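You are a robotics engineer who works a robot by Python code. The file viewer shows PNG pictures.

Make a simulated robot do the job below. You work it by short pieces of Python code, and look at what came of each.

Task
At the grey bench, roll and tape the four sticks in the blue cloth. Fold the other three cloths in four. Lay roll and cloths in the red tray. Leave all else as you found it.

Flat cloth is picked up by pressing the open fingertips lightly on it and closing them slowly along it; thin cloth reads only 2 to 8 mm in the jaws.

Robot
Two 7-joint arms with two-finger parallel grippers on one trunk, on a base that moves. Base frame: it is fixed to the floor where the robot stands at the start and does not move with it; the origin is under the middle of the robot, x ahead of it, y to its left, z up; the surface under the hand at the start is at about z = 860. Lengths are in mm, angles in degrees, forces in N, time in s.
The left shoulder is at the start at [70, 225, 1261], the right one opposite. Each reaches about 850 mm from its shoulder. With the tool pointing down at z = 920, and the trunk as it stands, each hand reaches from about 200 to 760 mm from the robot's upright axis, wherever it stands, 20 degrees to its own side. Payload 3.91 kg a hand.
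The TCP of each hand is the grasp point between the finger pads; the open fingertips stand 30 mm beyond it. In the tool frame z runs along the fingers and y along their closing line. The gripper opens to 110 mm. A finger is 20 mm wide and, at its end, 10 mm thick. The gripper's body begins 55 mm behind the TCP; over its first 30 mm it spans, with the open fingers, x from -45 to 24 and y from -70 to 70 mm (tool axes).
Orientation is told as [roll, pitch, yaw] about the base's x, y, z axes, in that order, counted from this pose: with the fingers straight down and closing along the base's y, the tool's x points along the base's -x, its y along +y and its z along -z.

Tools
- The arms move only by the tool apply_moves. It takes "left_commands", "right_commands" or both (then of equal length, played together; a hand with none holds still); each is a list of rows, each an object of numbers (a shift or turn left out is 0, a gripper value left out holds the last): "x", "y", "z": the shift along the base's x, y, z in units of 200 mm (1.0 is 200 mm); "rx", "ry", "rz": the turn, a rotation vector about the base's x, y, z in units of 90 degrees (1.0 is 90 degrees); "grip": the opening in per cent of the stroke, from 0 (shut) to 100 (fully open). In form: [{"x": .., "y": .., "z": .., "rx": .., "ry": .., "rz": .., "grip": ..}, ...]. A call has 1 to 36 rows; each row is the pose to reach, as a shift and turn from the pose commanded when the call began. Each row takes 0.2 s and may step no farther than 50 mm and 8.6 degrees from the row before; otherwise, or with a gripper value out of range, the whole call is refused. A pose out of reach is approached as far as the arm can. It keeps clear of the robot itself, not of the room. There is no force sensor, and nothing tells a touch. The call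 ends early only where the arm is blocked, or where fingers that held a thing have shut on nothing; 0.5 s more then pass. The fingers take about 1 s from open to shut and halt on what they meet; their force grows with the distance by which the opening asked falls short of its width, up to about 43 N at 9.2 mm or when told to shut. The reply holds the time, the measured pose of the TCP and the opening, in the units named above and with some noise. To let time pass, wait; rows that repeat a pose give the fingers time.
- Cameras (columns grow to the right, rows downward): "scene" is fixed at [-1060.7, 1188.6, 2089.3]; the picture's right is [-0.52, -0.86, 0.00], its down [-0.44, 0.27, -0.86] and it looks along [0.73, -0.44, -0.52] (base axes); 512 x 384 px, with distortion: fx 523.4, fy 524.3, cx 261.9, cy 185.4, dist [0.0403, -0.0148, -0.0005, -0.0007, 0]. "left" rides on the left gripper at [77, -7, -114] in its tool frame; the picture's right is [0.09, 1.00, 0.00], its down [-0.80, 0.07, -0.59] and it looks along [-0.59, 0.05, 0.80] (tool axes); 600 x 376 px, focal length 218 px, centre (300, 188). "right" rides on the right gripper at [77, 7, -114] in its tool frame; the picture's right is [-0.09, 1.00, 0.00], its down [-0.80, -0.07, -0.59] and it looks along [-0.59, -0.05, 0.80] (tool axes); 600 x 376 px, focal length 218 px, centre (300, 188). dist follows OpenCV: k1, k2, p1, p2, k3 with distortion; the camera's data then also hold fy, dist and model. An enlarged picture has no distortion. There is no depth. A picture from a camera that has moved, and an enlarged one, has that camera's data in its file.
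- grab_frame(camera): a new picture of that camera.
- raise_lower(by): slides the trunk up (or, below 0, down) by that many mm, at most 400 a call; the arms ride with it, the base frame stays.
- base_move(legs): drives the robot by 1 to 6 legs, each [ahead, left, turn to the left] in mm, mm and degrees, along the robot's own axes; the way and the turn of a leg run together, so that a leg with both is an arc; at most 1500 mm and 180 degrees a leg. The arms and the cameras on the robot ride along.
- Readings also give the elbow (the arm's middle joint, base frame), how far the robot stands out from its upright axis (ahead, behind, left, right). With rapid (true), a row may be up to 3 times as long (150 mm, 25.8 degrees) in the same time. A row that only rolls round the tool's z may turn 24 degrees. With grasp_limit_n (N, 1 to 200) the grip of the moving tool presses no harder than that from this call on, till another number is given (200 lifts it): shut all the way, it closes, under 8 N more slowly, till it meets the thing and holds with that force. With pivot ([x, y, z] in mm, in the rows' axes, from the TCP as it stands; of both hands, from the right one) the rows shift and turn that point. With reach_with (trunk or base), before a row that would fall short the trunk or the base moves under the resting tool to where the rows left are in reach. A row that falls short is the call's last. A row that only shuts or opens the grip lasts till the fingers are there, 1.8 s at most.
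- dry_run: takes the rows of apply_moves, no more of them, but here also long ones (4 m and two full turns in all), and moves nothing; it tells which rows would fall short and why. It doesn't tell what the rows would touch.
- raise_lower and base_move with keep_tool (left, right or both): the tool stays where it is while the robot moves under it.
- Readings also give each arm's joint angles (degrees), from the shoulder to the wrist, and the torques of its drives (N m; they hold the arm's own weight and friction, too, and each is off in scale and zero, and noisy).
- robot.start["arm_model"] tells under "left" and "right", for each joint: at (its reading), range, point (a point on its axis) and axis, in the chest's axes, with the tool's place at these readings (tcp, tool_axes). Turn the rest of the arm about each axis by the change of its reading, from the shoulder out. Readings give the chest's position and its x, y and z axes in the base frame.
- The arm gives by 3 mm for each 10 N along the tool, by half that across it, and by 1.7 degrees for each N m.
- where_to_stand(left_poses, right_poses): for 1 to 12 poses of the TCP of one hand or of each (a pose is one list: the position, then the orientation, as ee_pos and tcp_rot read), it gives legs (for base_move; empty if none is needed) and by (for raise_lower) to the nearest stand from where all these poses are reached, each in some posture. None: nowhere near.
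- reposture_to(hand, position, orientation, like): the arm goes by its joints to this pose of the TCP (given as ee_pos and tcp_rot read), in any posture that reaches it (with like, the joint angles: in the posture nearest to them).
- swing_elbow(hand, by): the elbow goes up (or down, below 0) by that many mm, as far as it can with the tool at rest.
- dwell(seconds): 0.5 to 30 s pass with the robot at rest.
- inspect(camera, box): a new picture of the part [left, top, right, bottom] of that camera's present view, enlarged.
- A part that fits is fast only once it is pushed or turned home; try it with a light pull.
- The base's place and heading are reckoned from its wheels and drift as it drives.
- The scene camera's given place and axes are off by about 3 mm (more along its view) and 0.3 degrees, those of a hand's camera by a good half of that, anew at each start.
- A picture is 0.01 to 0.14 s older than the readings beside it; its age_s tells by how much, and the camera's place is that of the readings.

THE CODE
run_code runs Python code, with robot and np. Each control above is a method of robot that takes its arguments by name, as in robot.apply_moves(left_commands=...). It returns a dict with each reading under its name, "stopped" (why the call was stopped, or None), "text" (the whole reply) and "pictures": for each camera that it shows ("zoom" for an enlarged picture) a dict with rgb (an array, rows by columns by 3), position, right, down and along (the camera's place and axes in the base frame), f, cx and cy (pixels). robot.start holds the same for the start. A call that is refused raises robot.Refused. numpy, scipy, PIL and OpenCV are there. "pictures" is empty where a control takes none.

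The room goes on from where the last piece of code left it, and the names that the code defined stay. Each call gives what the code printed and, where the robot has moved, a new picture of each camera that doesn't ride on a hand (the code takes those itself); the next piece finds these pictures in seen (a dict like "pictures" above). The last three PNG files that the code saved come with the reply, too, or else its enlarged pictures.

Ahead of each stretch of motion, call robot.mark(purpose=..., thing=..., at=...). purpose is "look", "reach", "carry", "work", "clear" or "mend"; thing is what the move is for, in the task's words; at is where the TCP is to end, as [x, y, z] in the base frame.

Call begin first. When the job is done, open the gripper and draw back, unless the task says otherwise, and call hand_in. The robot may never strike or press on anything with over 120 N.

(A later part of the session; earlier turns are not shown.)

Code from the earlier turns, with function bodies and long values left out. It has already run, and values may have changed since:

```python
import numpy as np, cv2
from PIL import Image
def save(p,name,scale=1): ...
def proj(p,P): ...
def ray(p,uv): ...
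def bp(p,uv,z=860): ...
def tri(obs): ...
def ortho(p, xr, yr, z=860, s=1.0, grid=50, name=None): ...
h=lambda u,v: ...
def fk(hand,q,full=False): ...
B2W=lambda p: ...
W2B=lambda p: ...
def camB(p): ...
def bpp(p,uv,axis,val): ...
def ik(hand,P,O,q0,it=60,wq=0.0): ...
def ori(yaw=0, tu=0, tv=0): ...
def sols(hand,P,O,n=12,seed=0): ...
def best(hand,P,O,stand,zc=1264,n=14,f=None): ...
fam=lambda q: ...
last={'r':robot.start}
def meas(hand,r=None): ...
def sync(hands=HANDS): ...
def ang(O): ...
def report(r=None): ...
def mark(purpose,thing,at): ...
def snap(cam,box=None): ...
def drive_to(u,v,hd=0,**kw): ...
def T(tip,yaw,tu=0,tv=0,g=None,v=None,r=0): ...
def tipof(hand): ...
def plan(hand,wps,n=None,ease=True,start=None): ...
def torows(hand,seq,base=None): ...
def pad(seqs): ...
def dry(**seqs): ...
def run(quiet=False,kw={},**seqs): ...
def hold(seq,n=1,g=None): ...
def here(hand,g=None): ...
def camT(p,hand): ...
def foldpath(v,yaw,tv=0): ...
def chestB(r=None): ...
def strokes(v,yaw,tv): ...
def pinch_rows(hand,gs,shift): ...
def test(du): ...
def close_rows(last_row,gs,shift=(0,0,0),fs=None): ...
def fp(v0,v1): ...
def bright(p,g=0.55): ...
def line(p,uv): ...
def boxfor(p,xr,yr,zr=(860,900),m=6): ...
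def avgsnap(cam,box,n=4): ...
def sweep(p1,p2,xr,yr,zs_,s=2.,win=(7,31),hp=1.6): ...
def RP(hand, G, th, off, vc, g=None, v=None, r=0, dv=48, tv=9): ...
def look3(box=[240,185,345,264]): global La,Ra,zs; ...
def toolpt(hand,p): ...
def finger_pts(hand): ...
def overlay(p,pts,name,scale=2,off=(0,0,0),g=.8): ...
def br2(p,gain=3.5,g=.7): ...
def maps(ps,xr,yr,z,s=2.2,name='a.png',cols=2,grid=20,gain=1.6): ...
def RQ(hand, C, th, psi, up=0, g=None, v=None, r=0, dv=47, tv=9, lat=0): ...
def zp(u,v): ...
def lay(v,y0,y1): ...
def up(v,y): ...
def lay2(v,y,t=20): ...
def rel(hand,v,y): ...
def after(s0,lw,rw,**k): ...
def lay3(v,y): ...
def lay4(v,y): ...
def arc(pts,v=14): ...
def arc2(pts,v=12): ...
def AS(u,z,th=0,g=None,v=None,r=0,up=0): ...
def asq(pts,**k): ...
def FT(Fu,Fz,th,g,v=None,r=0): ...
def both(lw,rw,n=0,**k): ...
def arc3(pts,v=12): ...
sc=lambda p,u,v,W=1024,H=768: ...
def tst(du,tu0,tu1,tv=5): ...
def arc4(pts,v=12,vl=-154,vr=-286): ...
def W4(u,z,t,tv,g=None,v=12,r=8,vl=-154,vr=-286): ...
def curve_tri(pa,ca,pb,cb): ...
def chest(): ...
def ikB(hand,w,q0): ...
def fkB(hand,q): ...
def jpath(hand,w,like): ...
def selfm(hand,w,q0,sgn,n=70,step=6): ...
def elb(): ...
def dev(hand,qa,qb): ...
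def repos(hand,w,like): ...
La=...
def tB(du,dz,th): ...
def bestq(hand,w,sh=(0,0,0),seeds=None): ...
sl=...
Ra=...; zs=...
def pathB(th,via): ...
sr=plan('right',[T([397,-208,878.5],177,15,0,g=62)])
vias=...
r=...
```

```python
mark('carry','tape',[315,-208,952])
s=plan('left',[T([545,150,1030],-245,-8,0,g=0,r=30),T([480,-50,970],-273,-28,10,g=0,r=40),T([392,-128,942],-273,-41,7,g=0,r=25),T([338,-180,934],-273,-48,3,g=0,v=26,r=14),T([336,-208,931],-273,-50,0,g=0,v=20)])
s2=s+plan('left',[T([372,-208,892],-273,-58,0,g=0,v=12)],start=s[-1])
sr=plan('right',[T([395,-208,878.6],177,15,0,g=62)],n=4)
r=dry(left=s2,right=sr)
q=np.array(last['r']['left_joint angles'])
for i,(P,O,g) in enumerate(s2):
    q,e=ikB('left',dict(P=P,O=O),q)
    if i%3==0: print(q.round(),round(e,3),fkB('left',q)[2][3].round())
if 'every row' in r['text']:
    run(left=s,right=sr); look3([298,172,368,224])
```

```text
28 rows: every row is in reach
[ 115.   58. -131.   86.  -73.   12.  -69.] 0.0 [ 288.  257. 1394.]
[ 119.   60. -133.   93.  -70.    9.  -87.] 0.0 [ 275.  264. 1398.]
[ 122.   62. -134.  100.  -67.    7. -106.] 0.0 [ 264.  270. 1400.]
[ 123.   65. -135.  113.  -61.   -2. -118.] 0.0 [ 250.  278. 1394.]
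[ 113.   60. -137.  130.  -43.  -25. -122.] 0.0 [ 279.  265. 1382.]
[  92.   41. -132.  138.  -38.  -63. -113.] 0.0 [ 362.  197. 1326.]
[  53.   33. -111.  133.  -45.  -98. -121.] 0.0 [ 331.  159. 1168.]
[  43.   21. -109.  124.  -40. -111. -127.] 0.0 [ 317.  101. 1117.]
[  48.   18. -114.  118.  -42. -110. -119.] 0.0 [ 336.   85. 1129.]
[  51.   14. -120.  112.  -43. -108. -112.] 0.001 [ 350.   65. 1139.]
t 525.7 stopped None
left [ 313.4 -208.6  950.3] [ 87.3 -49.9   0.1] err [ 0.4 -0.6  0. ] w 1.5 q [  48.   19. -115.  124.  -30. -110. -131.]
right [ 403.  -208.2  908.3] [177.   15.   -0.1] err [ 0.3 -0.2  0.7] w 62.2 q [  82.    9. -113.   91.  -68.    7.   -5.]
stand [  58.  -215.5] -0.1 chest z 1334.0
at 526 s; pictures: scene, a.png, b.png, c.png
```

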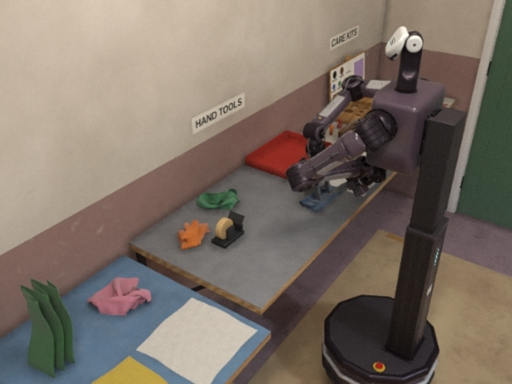

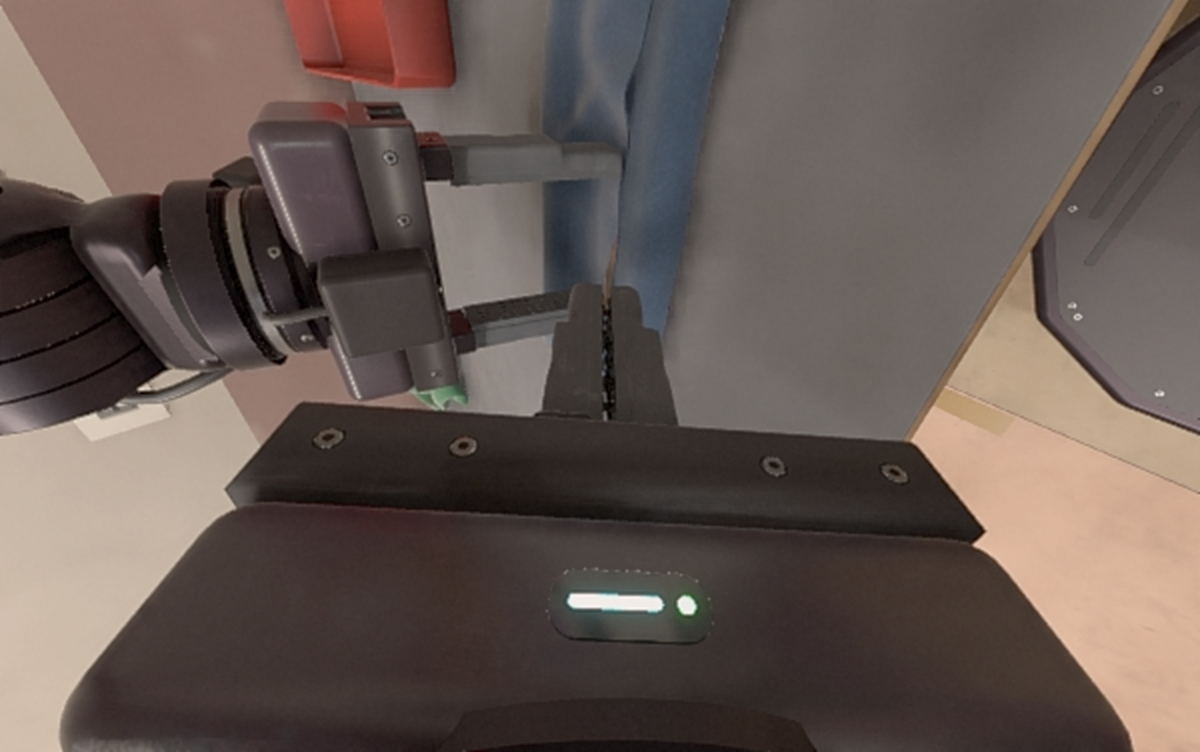

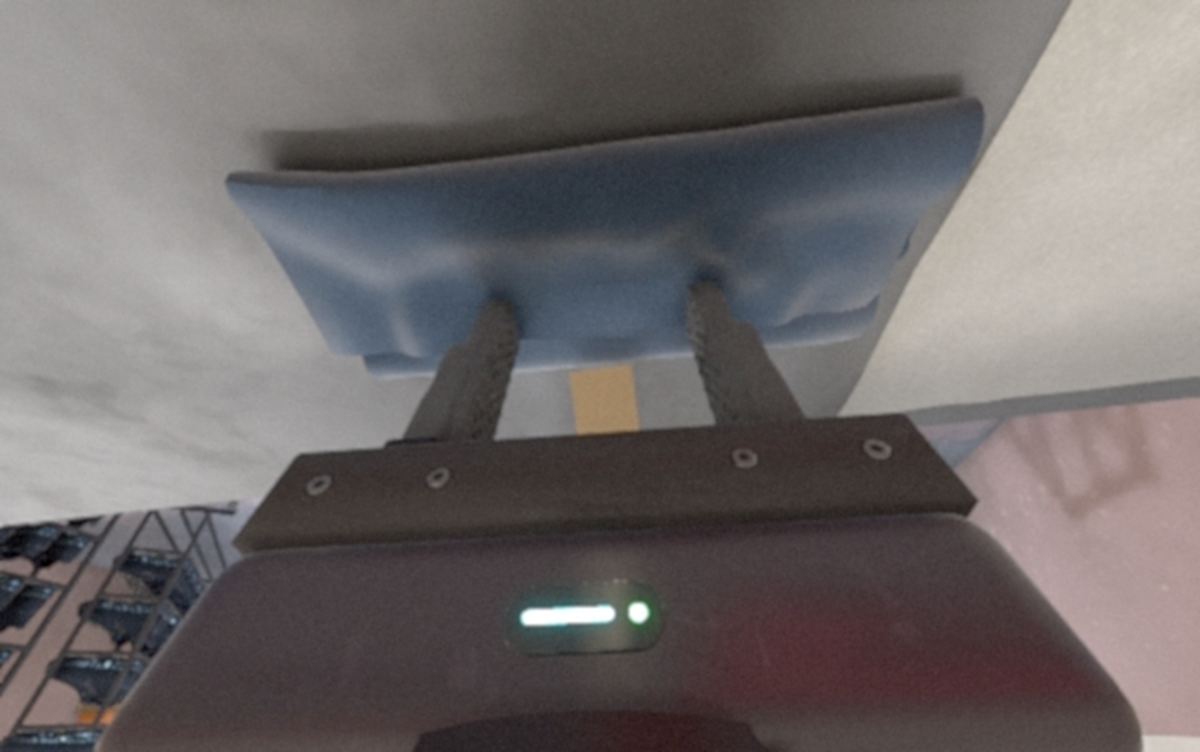

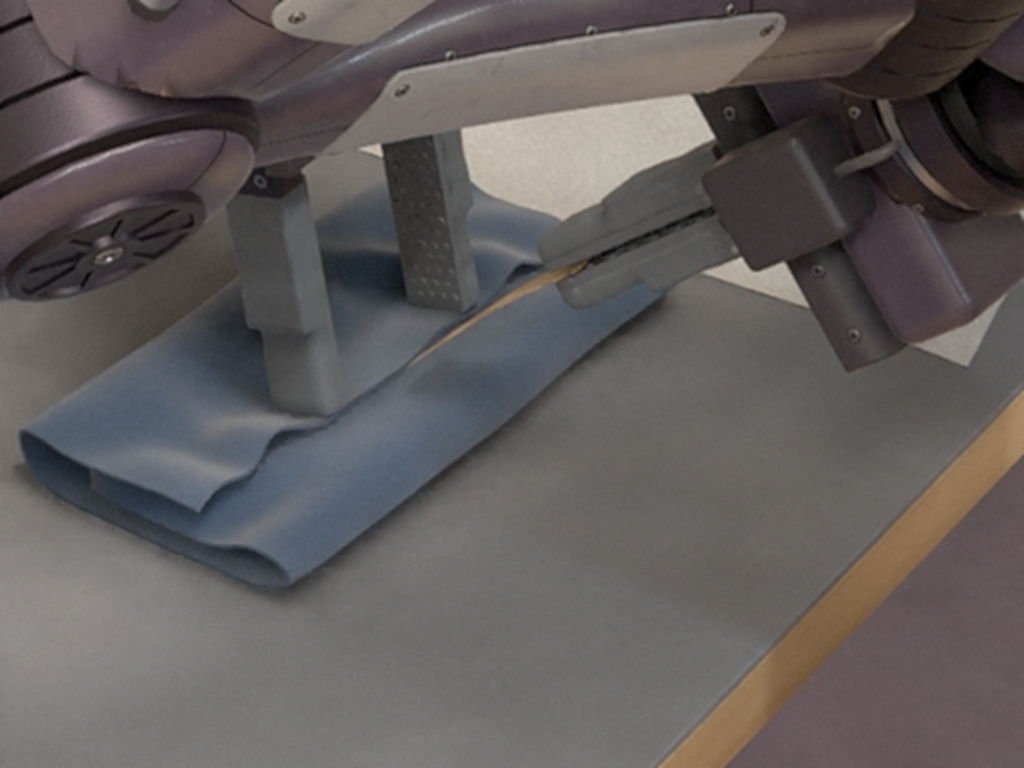

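```python
p=avgsnap('left',[255,70,375,170],4); q=avgsnap('right',[230,110,380,220],4)
Image.fromarray(br2(p,2.4,.65)).resize((1200,752),Image.LANCZOS).save('a.png');Image.fromarray(br2(q,2.4,.65)).resize((1200,752),Image.LANCZOS).save('b.png')
# tape end: intersect right-camera rays with the tool's mid plane (sag a little)
P,O=meas('left')
def onplane(p,uv,P0,n):
    d=ray(p,uv); o=np.array(p['position']); return o+d*((P0-o)@n)/(d@n)
for uv in [(570,372),(632,366)]:
    for sag in (0,2,4): X=onplane(Ra,h(*uv),P+sag*O[:,1]*np.sign(-O[2,1]),O[:,1]); print(X,O.T@(X-P))
print('hem',[bp(Ra,h(600,338),z) for z in (878,881)],[bp(La,h(619,230),z) for z in (878,881)])
print('near',[bp(La,h(686,230),z) for z in (866,872)],[bp(Ra,h(545,369),z) for z in (876,880)],'far',[bp(Ra,h(600,146),z) for z in (866,872)])
```

```text
[ 381.3 -193.7  894.1] [-15.1   0.   88.2]
[ 379.8 -193.4  892.8] [-15.3   2.   87.8]
[ 378.2 -193.1  891.5] [-15.6   4.   87.5]
[ 380.1 -217.1  893.6] [ 8.3  0.  87.6]
[ 378.6 -217.1  892.3] [ 8.3  2.  87.2]
[ 377. -217.  891.] [ 8.4  4.  86.9]
hem [array([ 380.9, -205.6,  878. ]), array([ 384., -206.,  881.])] [array([ 385.4, -216.9,  878. ]), array([ 382.2, -218.3,  881. ])]
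near [array([ 353.5, -223.5,  866. ]), array([ 348.8, -225.8,  872. ])] [array([ 363.6, -179. ,  876. ]), array([ 368.3, -180.3,  880. ])] far [array([ 448.6, -215.4,  866. ]), array([ 451.2, -215.6,  872. ])]
at 526 s; pictures: a.png, b.png
```

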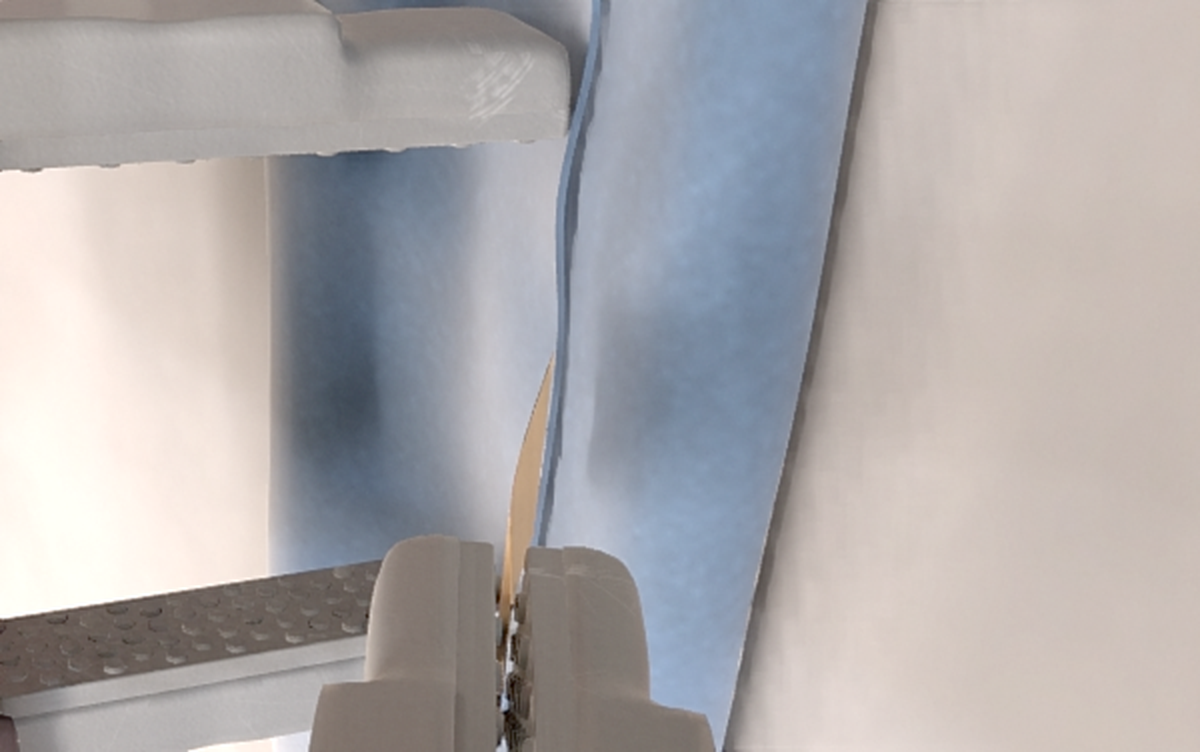

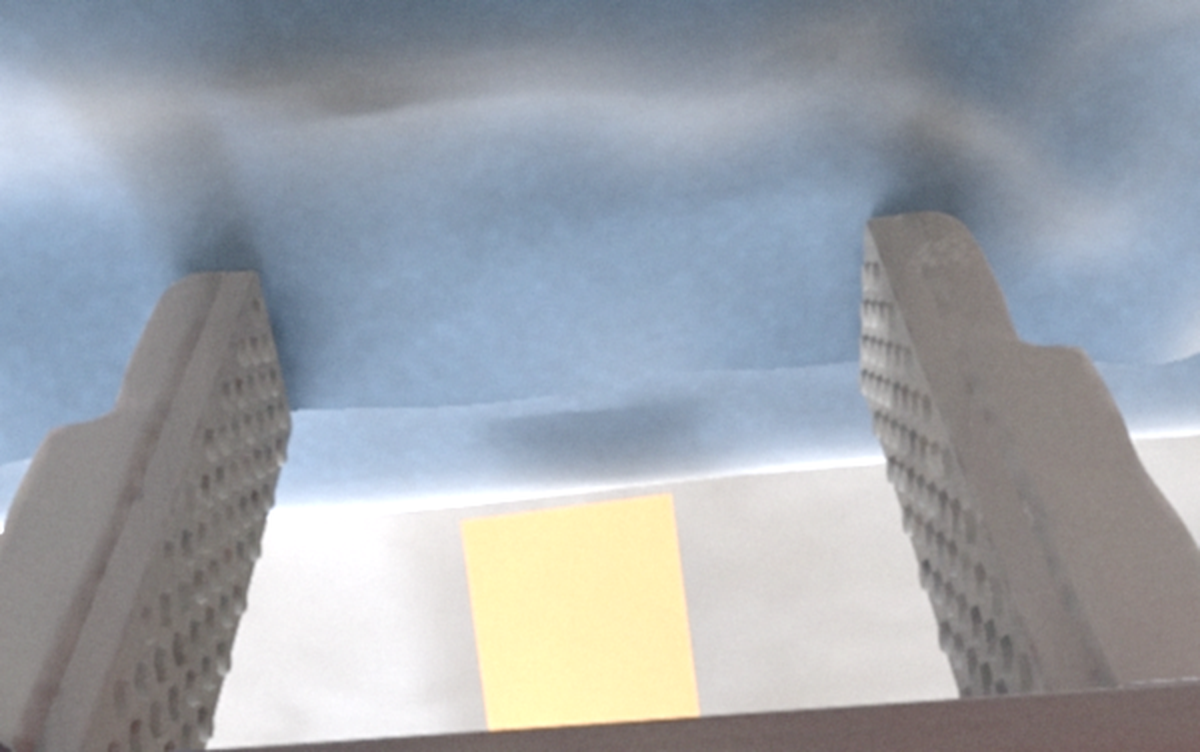

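```python
mark('work','tape across the hem of the roll',[344,-211,905])
s=plan('left',[T([372,-211,924],-273,-57,0,g=0,v=14,r=6),T([377,-211,914],-273,-58,0,g=0,v=7,r=3),T([372,-211,901],-273,-59,0,g=0,v=6,r=5),T([369,-211,890],-273,-60,0,g=0,v=6)])
r=dry(left=s)
def look4():
    global La,Ra,zs
    La=avgsnap('left',[240,60,390,175],2); Ra=avgsnap('right',[215,95,395,225],2); zs=snap('scene',[302,180,352,217])
    Image.fromarray(br2(La,2.4,.65)).resize((1200,752),Image.LANCZOS).save('a.png');Image.fromarray(br2(Ra,2.0,.65)).resize((1200,752),Image.LANCZOS).save('b.png'); Image.fromarray(bright(zs,.8)).resize((1024,768),Image.LANCZOS).save('c.png')
if 'every row' in r['text']:
    run(left=s); look4()
```

```text
10 rows: every row is in reach
t 528.2 stopped None
left [ 343.4 -211.7  904.3] [ 87.2 -59.9   0.1] err [ 0.4 -0.7 -0.7] w 1.5 q [  54.   10. -126.  111.  -32. -109. -115.]
right [ 403.1 -208.4  908.2] [177.   15.   -0.1] err [ 0.3 -0.4  0.6] w 62.2 q [  82.    9. -113.   91.  -68.    7.   -5.]
stand [  58.  -215.5] -0.1 chest z 1334.0
at 528 s; pictures: scene, a.png, b.png, c.png
```

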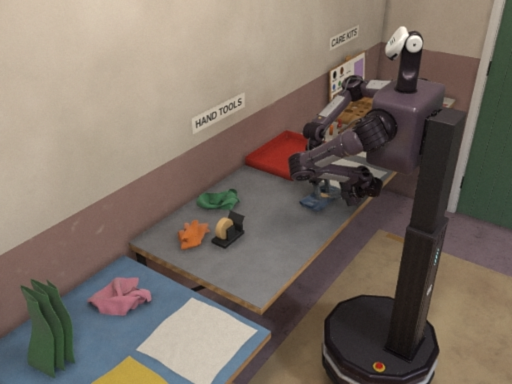

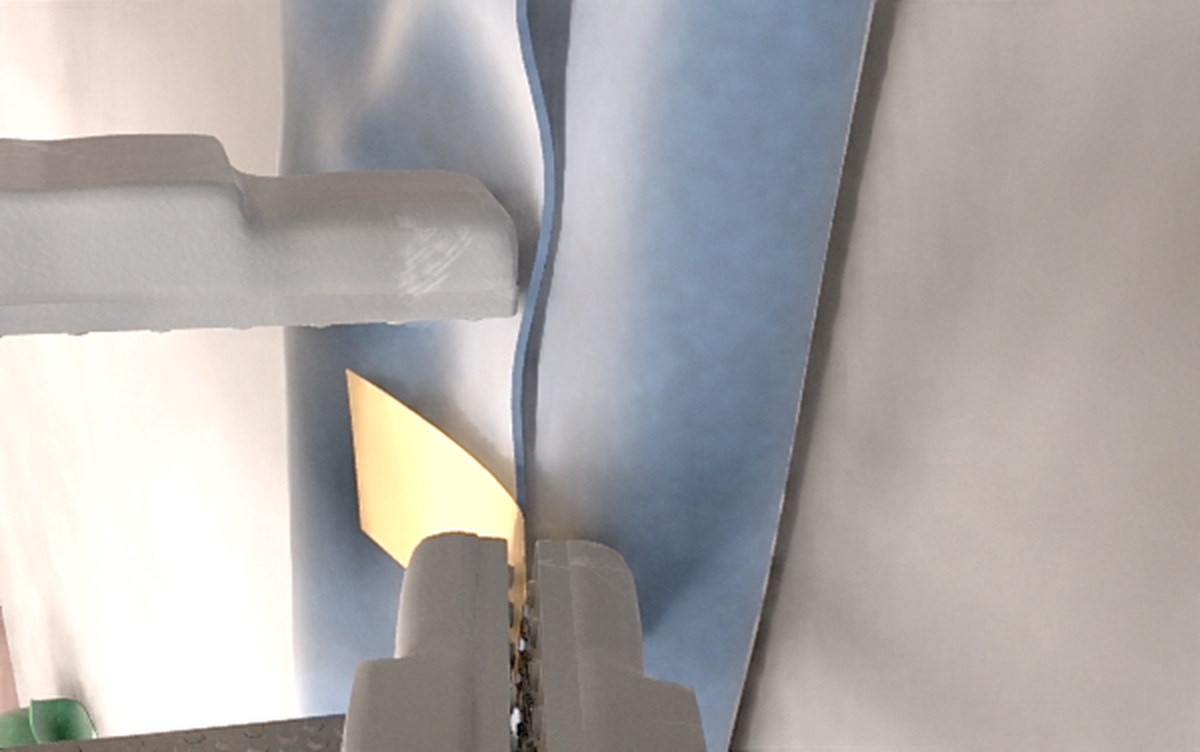

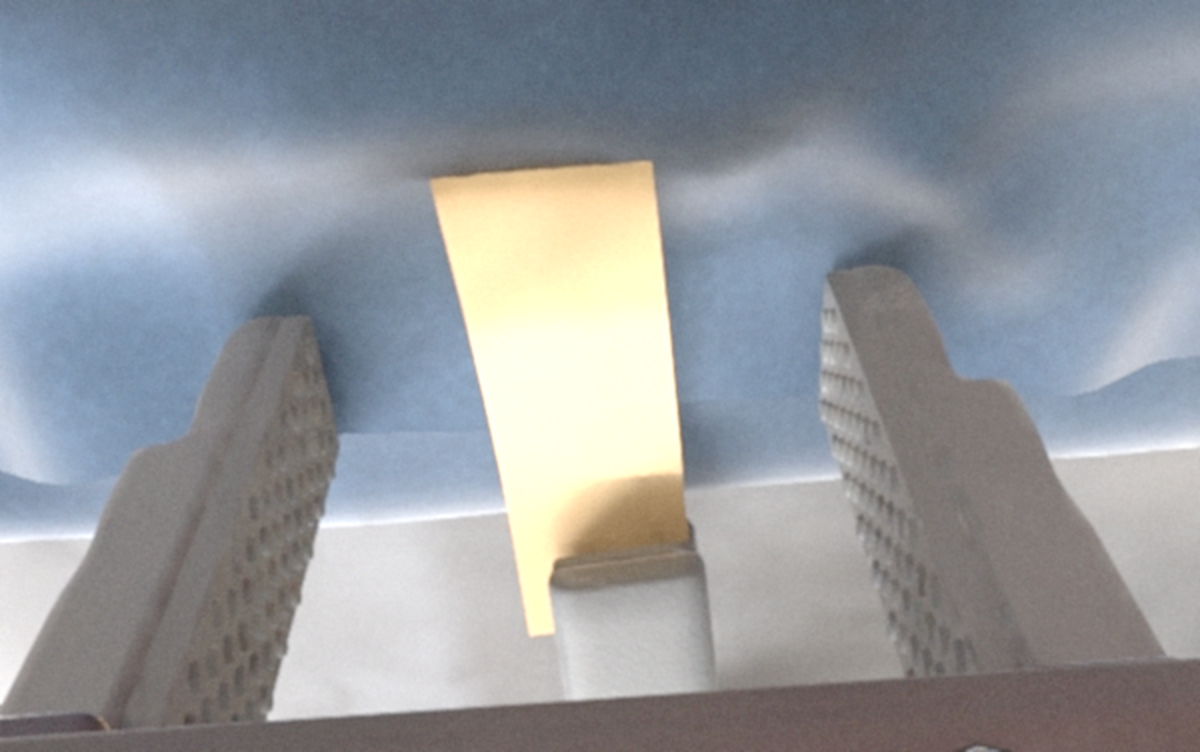

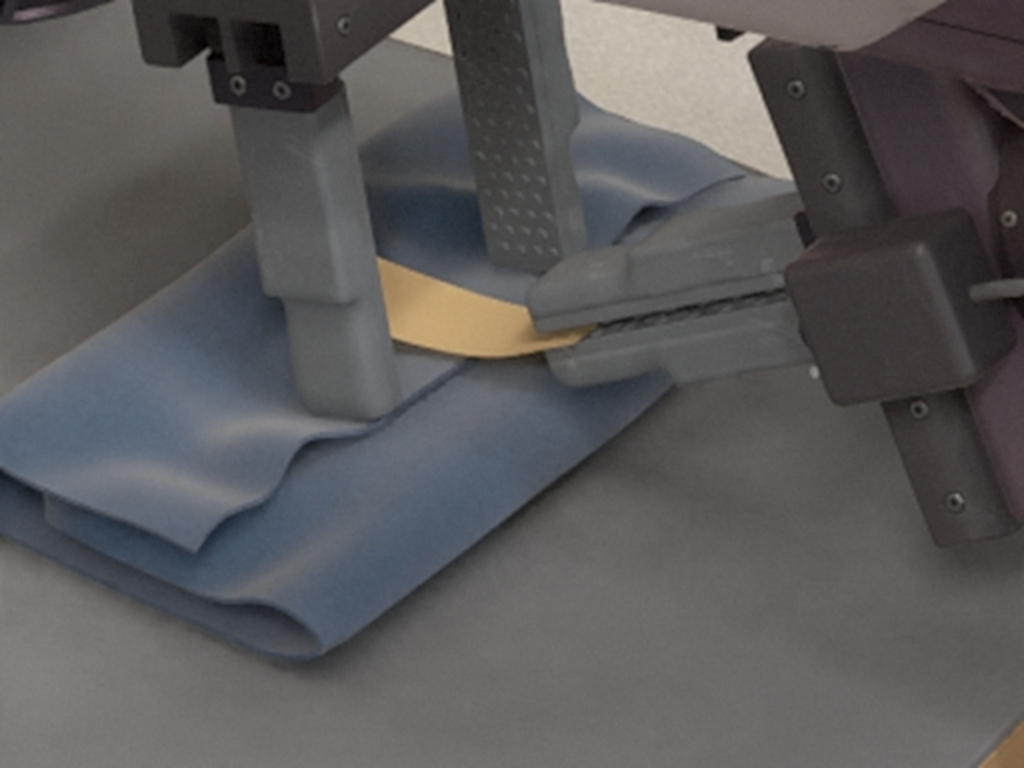

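```python
mark('work','tape on the roll',[416,-208,909])
s=plan('right',[T([398,-208,897],177,12,0,g=62,v=10,r=4),T([413,-208,900],177,6,0,g=13,v=10,r=4)])
s=hold(s,2)+plan('right',[T([413,-208,879],177,4,0,g=13,v=7)],start=s[-1])
s=hold(s,2)
r=dry(right=s)
if 'every row' in r['text']:
    run(right=s); look4()
```

```text
13 rows: every row is in reach
t 531.3 stopped None
left [ 343.3 -211.9  904.5] [ 87.2 -59.8   0. ] err [ 0.3 -0.9 -0.5] w 1.5 q [  54.   10. -126.  111.  -32. -109. -115.]
right [ 415.3 -209.   908.9] [176.9   4.2   0.1] err [ 0.2 -1.  -0. ] w 25.5 q [  84.    9. -115.   96.  -65.   -5.   -0.]
stand [  58.  -215.5] -0.1 chest z 1335.0
at 532 s; pictures: scene, a.png, b.png, c.png
```

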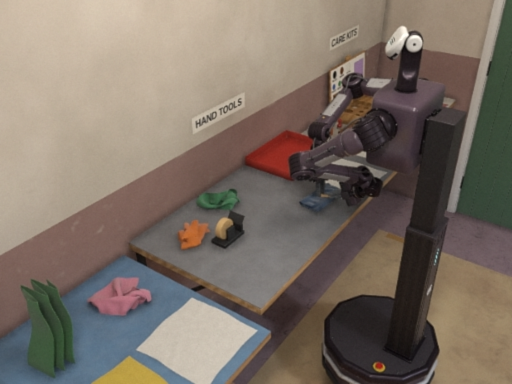

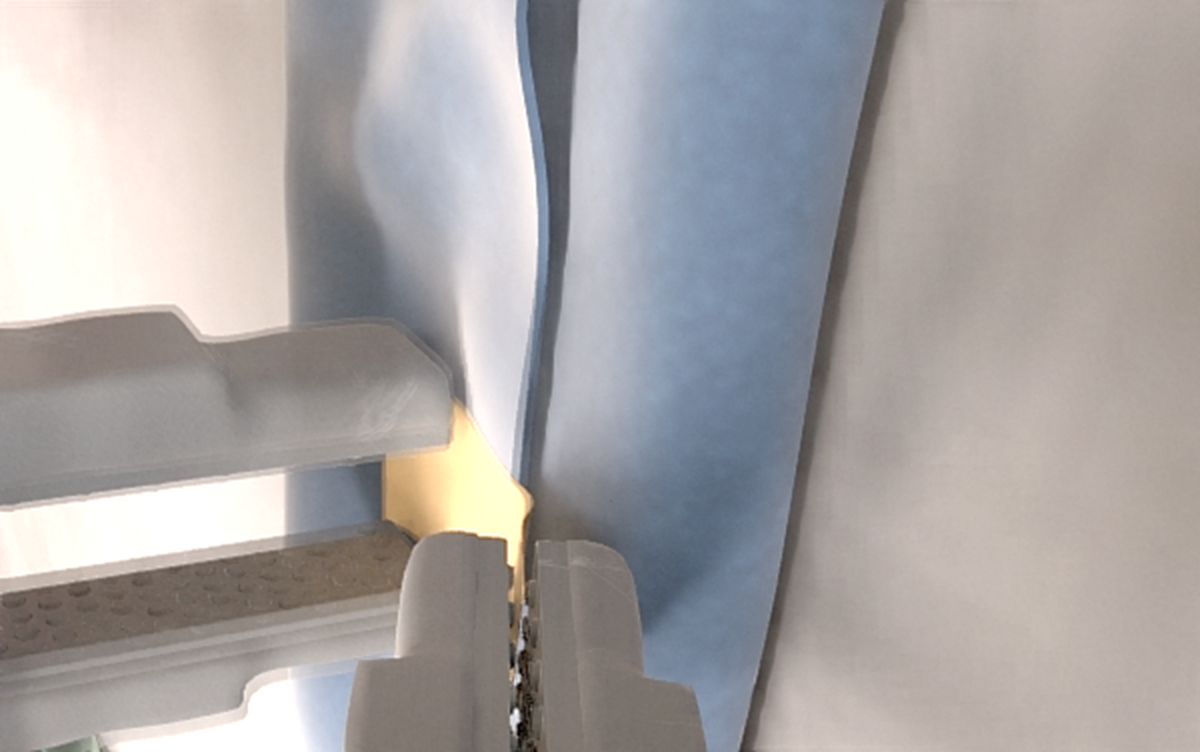

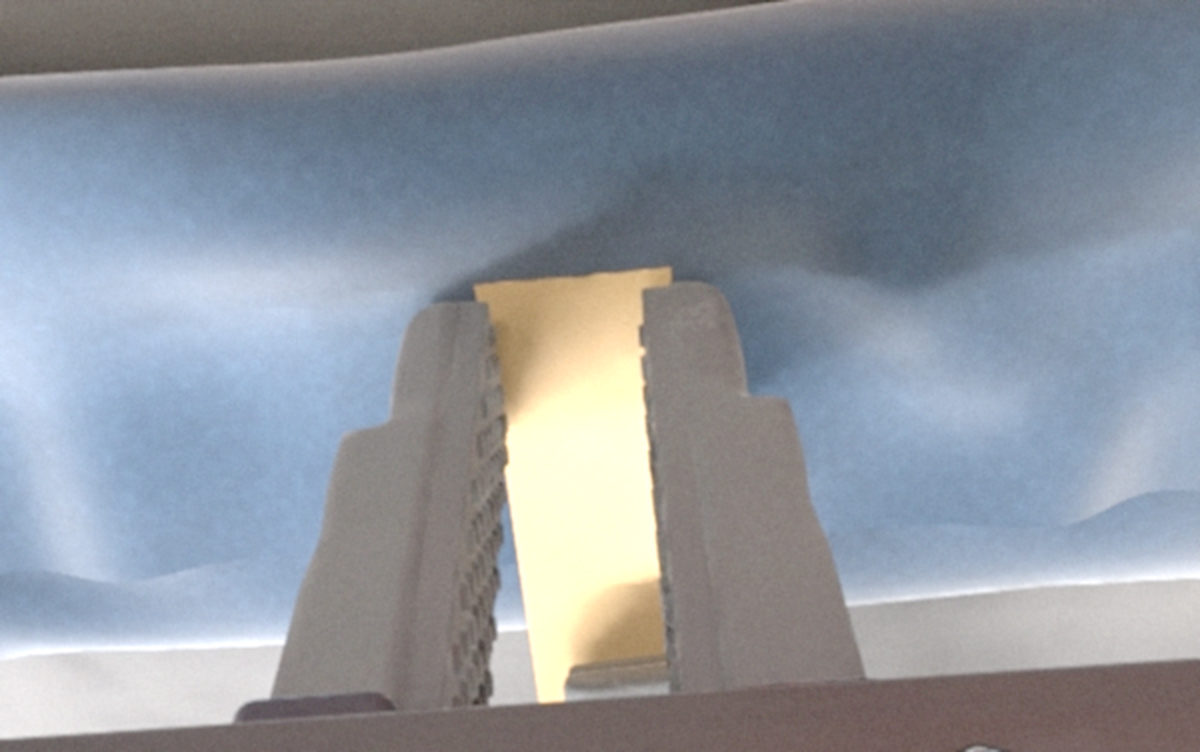

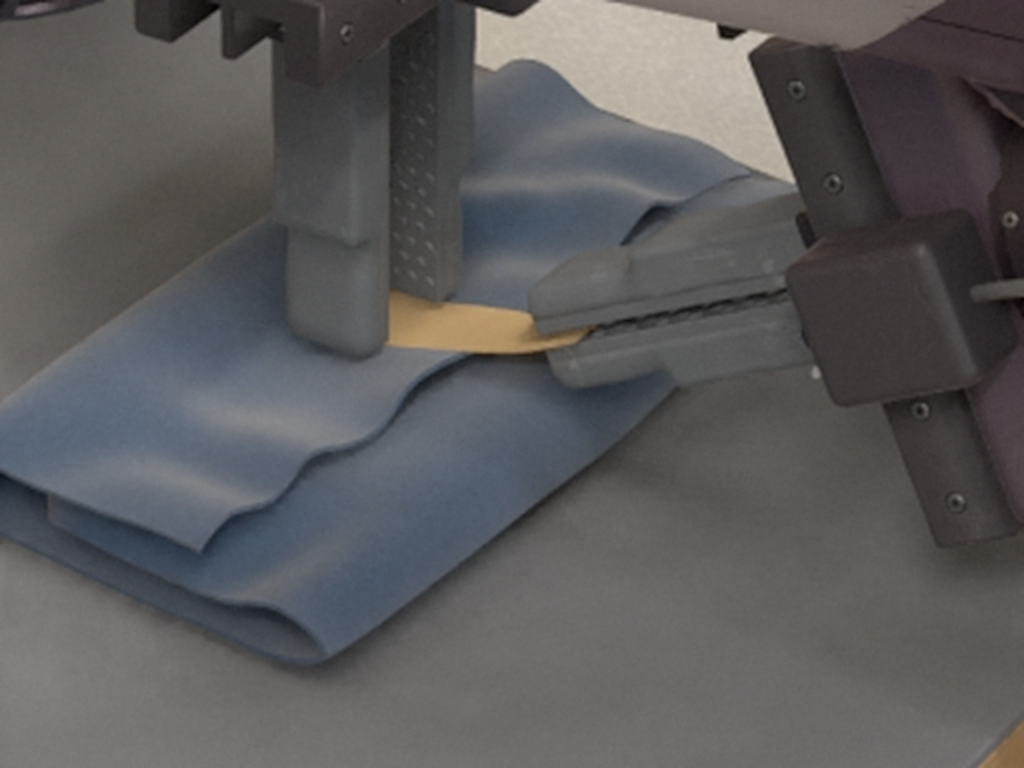

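```python
s=hold(plan('right',[T([413,-207.5,875.8],177,3,0,g=13,v=5)]),3)
run(right=s); look4()
```

```text
t 532.9 stopped None
left [ 343.7 -211.9  904.3] [ 87.2 -59.9   0.1] err [ 0.7 -0.9 -0.7] w 1.5 q [  54.   10. -127.  110.  -32. -109. -115.]
right [ 414.7 -207.9  907.2] [176.9   2.9  -0.1] err [ 0.1 -0.4  1.4] w 11.4 q [  84.    9. -115.   97.  -65.   -6.    1.]
stand [  58.  -215.5] -0.1 chest z 1335.0
at 533 s; pictures: scene, a.png, b.png, c.png
```

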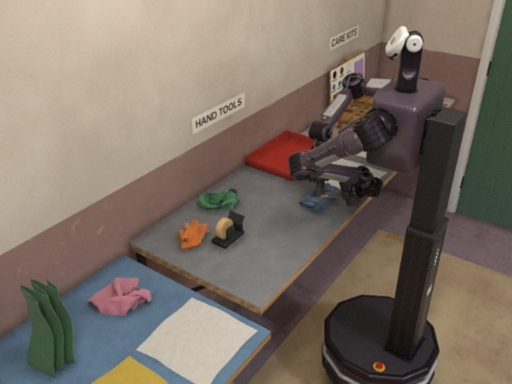

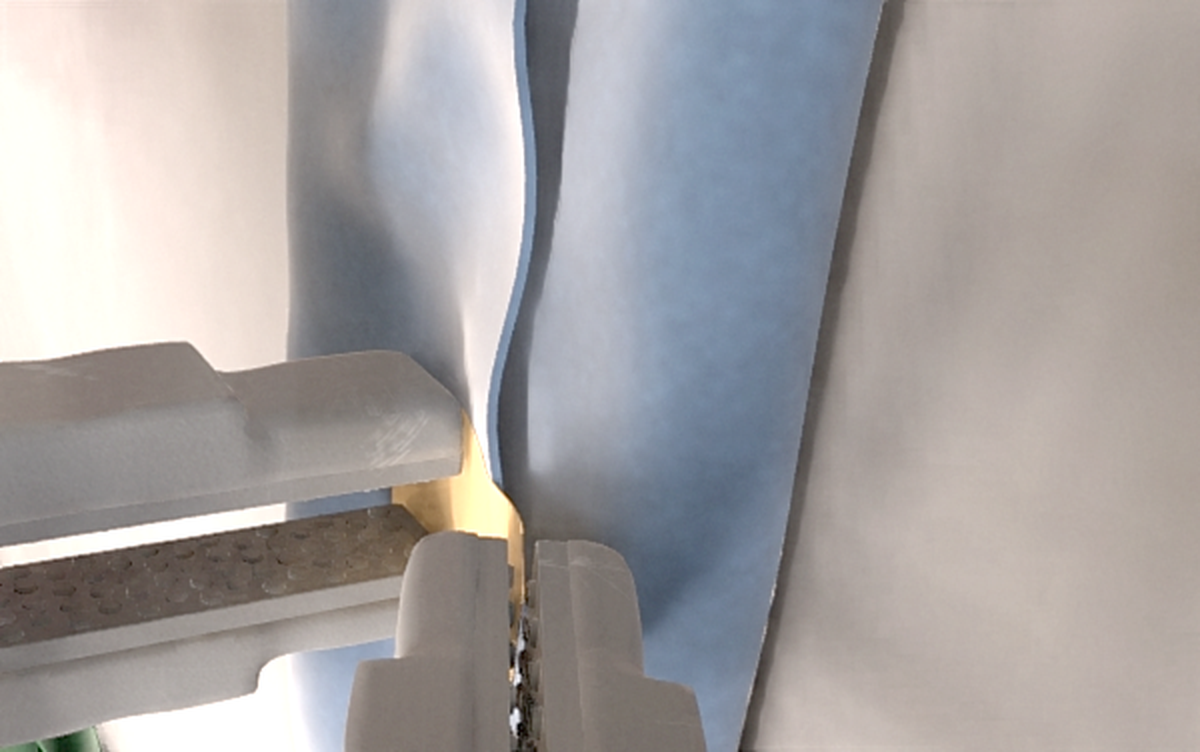

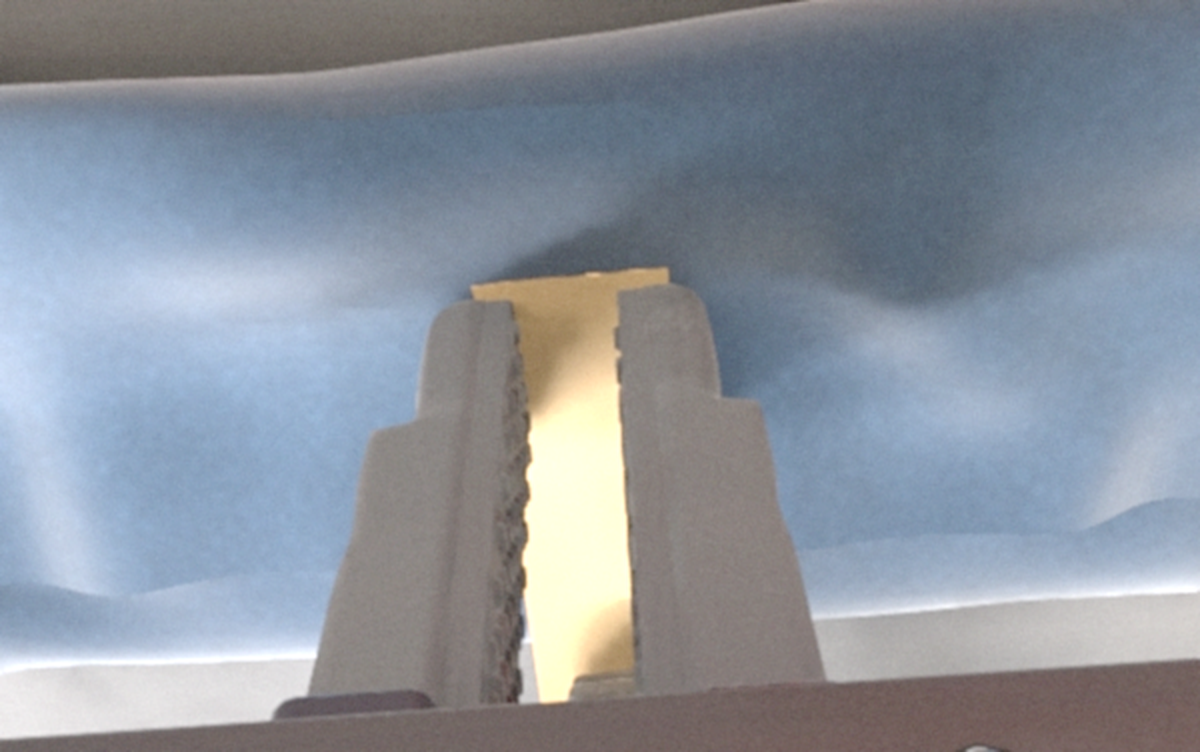

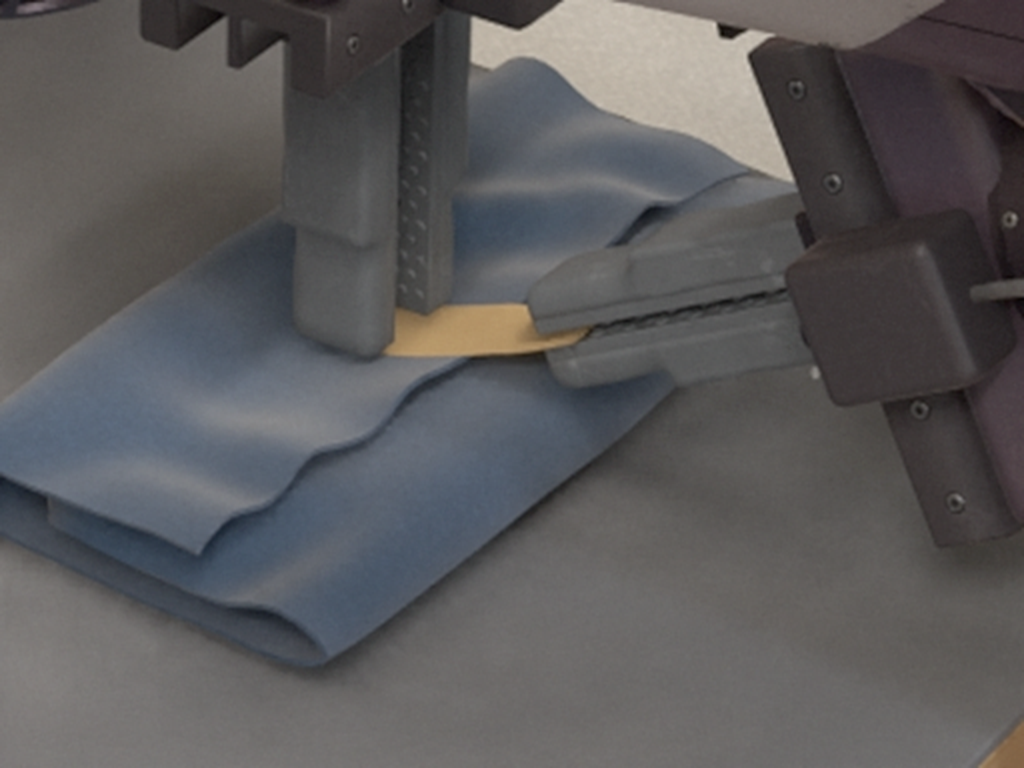

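```python
mark('clear','tape',[372,-124,965])
s=plan('left',[T([371,-211,893],-273,-60,0,g=0,v=6)]); s=s+close_rows(s[-1],[14])
s=s+plan('left',[T([350,-211,906],-273,-57,0,g=14,v=8,r=6),T([340,-195,928],-273,-50,1,g=14,v=16,r=10),T([395,-120,945],-273,-40,7,g=14,v=30)],start=s[-1])
sr=plan('right',[T([413,-207.5,874.6],177,3,0,g=13,v=5)])
r=dry(left=s,right=sr)
if 'every row' in r['text']:
    run(left=s,right=sr); La=snap('left'); Ra=avgsnap('right',[215,95,395,225],2); zs=snap('scene',[298,174,358,219])
    Image.fromarray(bright(La,.7)).resize((1200,752),Image.LANCZOS).save('a.png');Image.fromarray(br2(Ra,2.0,.65)).resize((1200,752),Image.LANCZOS).save('b.png'); Image.fromarray(bright(zs,.8)).resize((1024,768),Image.LANCZOS).save('c.png')
```

```text
13 rows: every row is in reach
t 536.1 stopped None
left [ 375.8 -116.8  968. ] [ 87.2 -40.    6.8] err [-0.  -0.5  0.2] w 13.5 q [  77.   42. -124.  138.  -38.  -76. -119.]
right [ 414.8 -207.3  906.7] [176.9   2.8  -0.1] err [0.2 0.2 2.1] w 11.4 q [  84.    9. -115.   97.  -65.   -6.    0.]
stand [  58.  -215.5] -0.1 chest z 1335.8
at 536 s; pictures: scene, a.png, b.png, c.png
```

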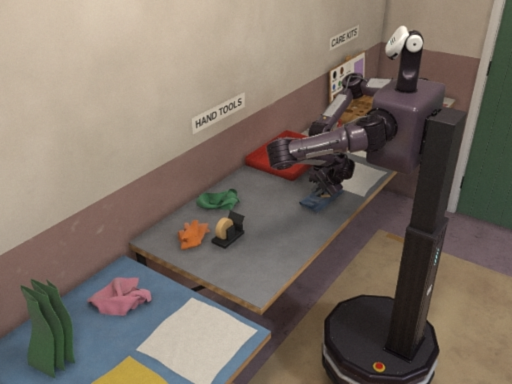

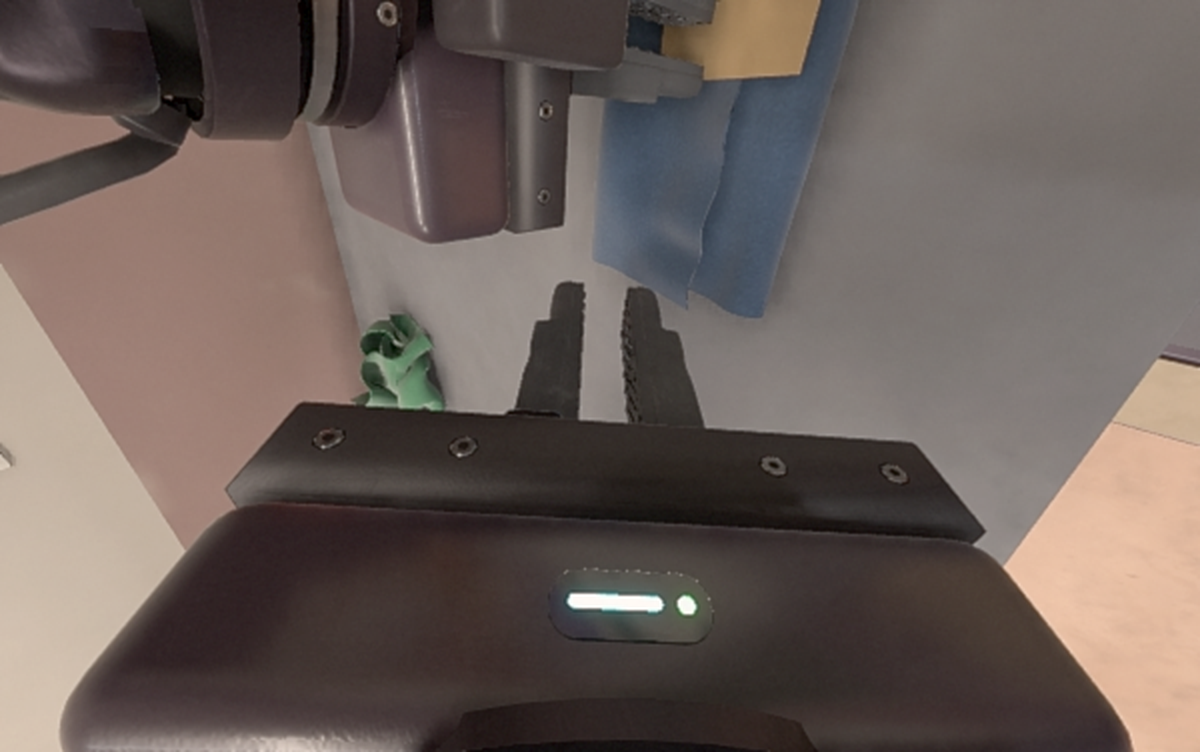

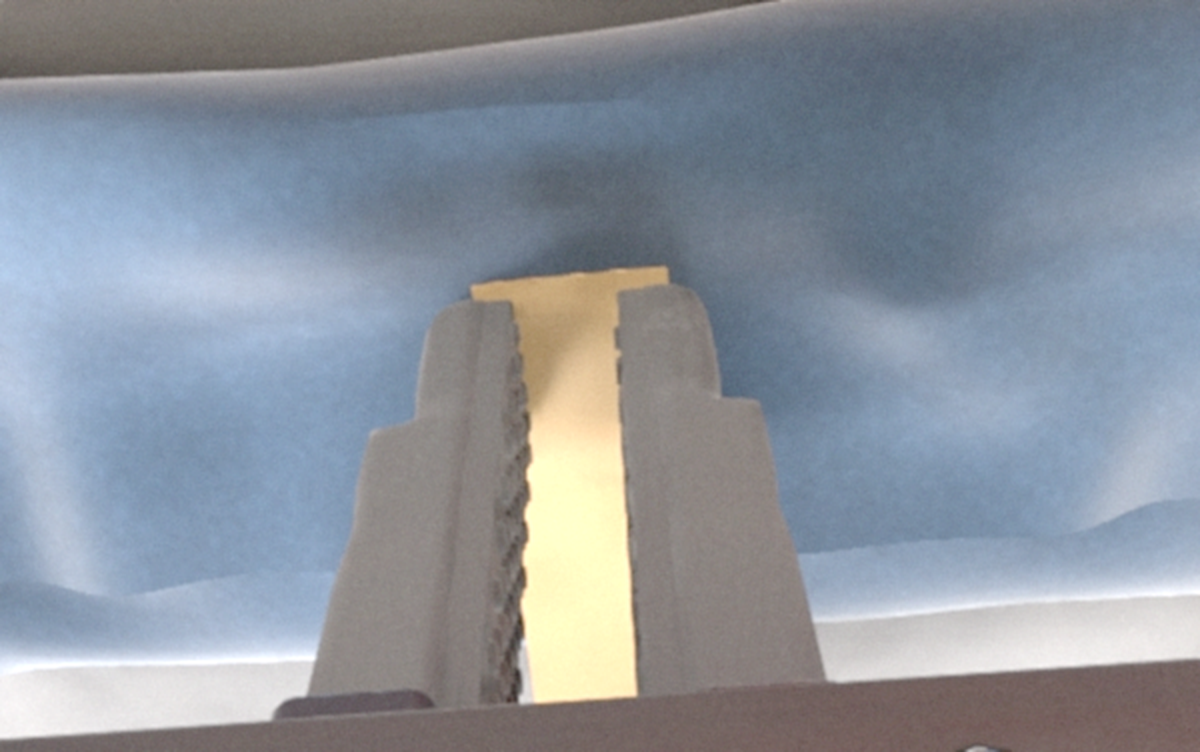

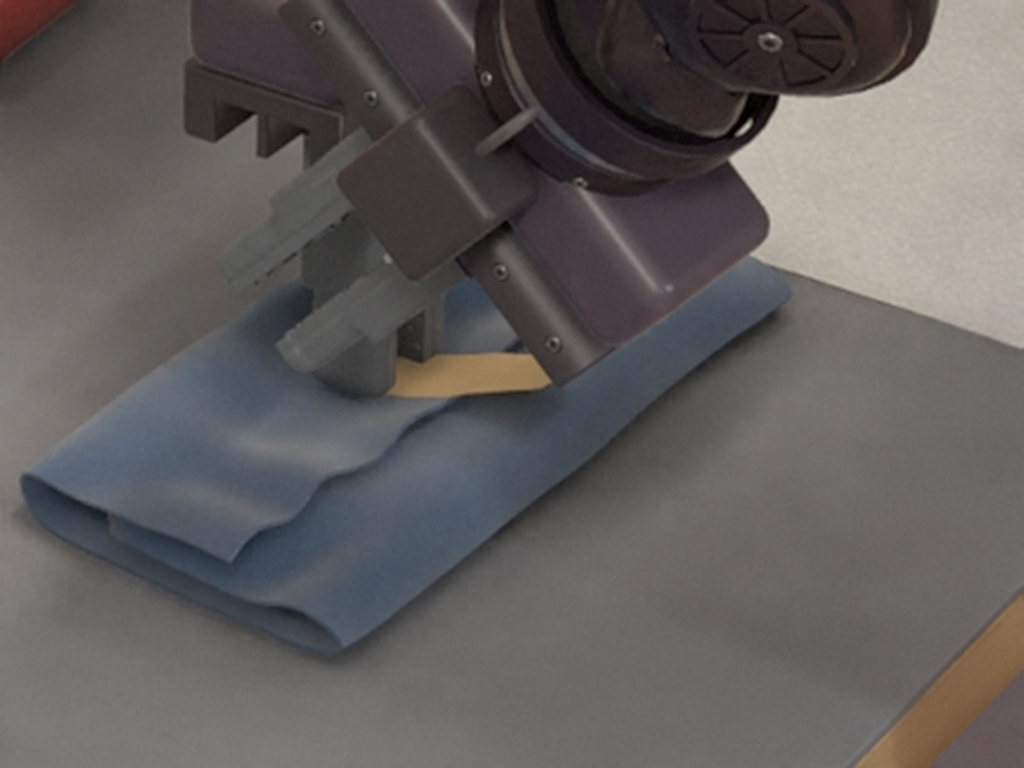

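```python
mark('work','tape on the roll',[376,-207,909])
def hop(u0,u1,z,tu0,tu1,v=-207.3,zh=890):
    return [T([u0,v,zh],177,tu0,0,g=13,v=9,r=5),T([u1,v,zh],177,tu1,0,g=13,v=12,r=5),T([u1,v,z],177,tu1,0,g=13,v=6)]
sr=hold(plan('right',hop(412,395,875,3,0,zh=888)),2)
sr=hold(sr+plan('right',hop(395,374,879,0,0,zh=891),start=sr[-1]),2)
sl=plan('left',[T([470,-50,965],-262,-22,10,g=30,r=40),T([470,-20,965],-200,0,6,g=50)],n=14)
r=dry(left=sl,right=sr)
if 'every row' in r['text']:
    run(left=sl,right=sr); La=snap('left'); Ra=avgsnap('right',[215,65,395,195],2); zs=snap('scene',[302,180,352,217])
    Image.fromarray(bright(La,.7)).resize((1200,752),Image.LANCZOS).save('a.png');Image.fromarray(br2(Ra,2.0,.65)).resize((1200,752),Image.LANCZOS).save('b.png'); Image.fromarray(bright(zs,.8)).resize((1024,768),Image.LANCZOS).save('c.png')
```

```text
17 rows: every row is in reach
t 540.1 stopped None
left [470.  -16.8 994.1] [160.   -0.1   6. ] err [-0.   0.1 -0.7] w 49.6 q [  85.   55. -100.  114.  -73.   -5.  -52.]
right [ 374.3 -206.8  908.5] [176.8  -0.1   0.1] err [ 0.3  0.5 -0.5] w 11.2 q [  83.    8. -115.  105.  -66.  -14.    8.]
stand [  58.  -215.5] -0.1 chest z 1335.9
at 540 s; pictures: scene, a.png, b.png, c.png
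```

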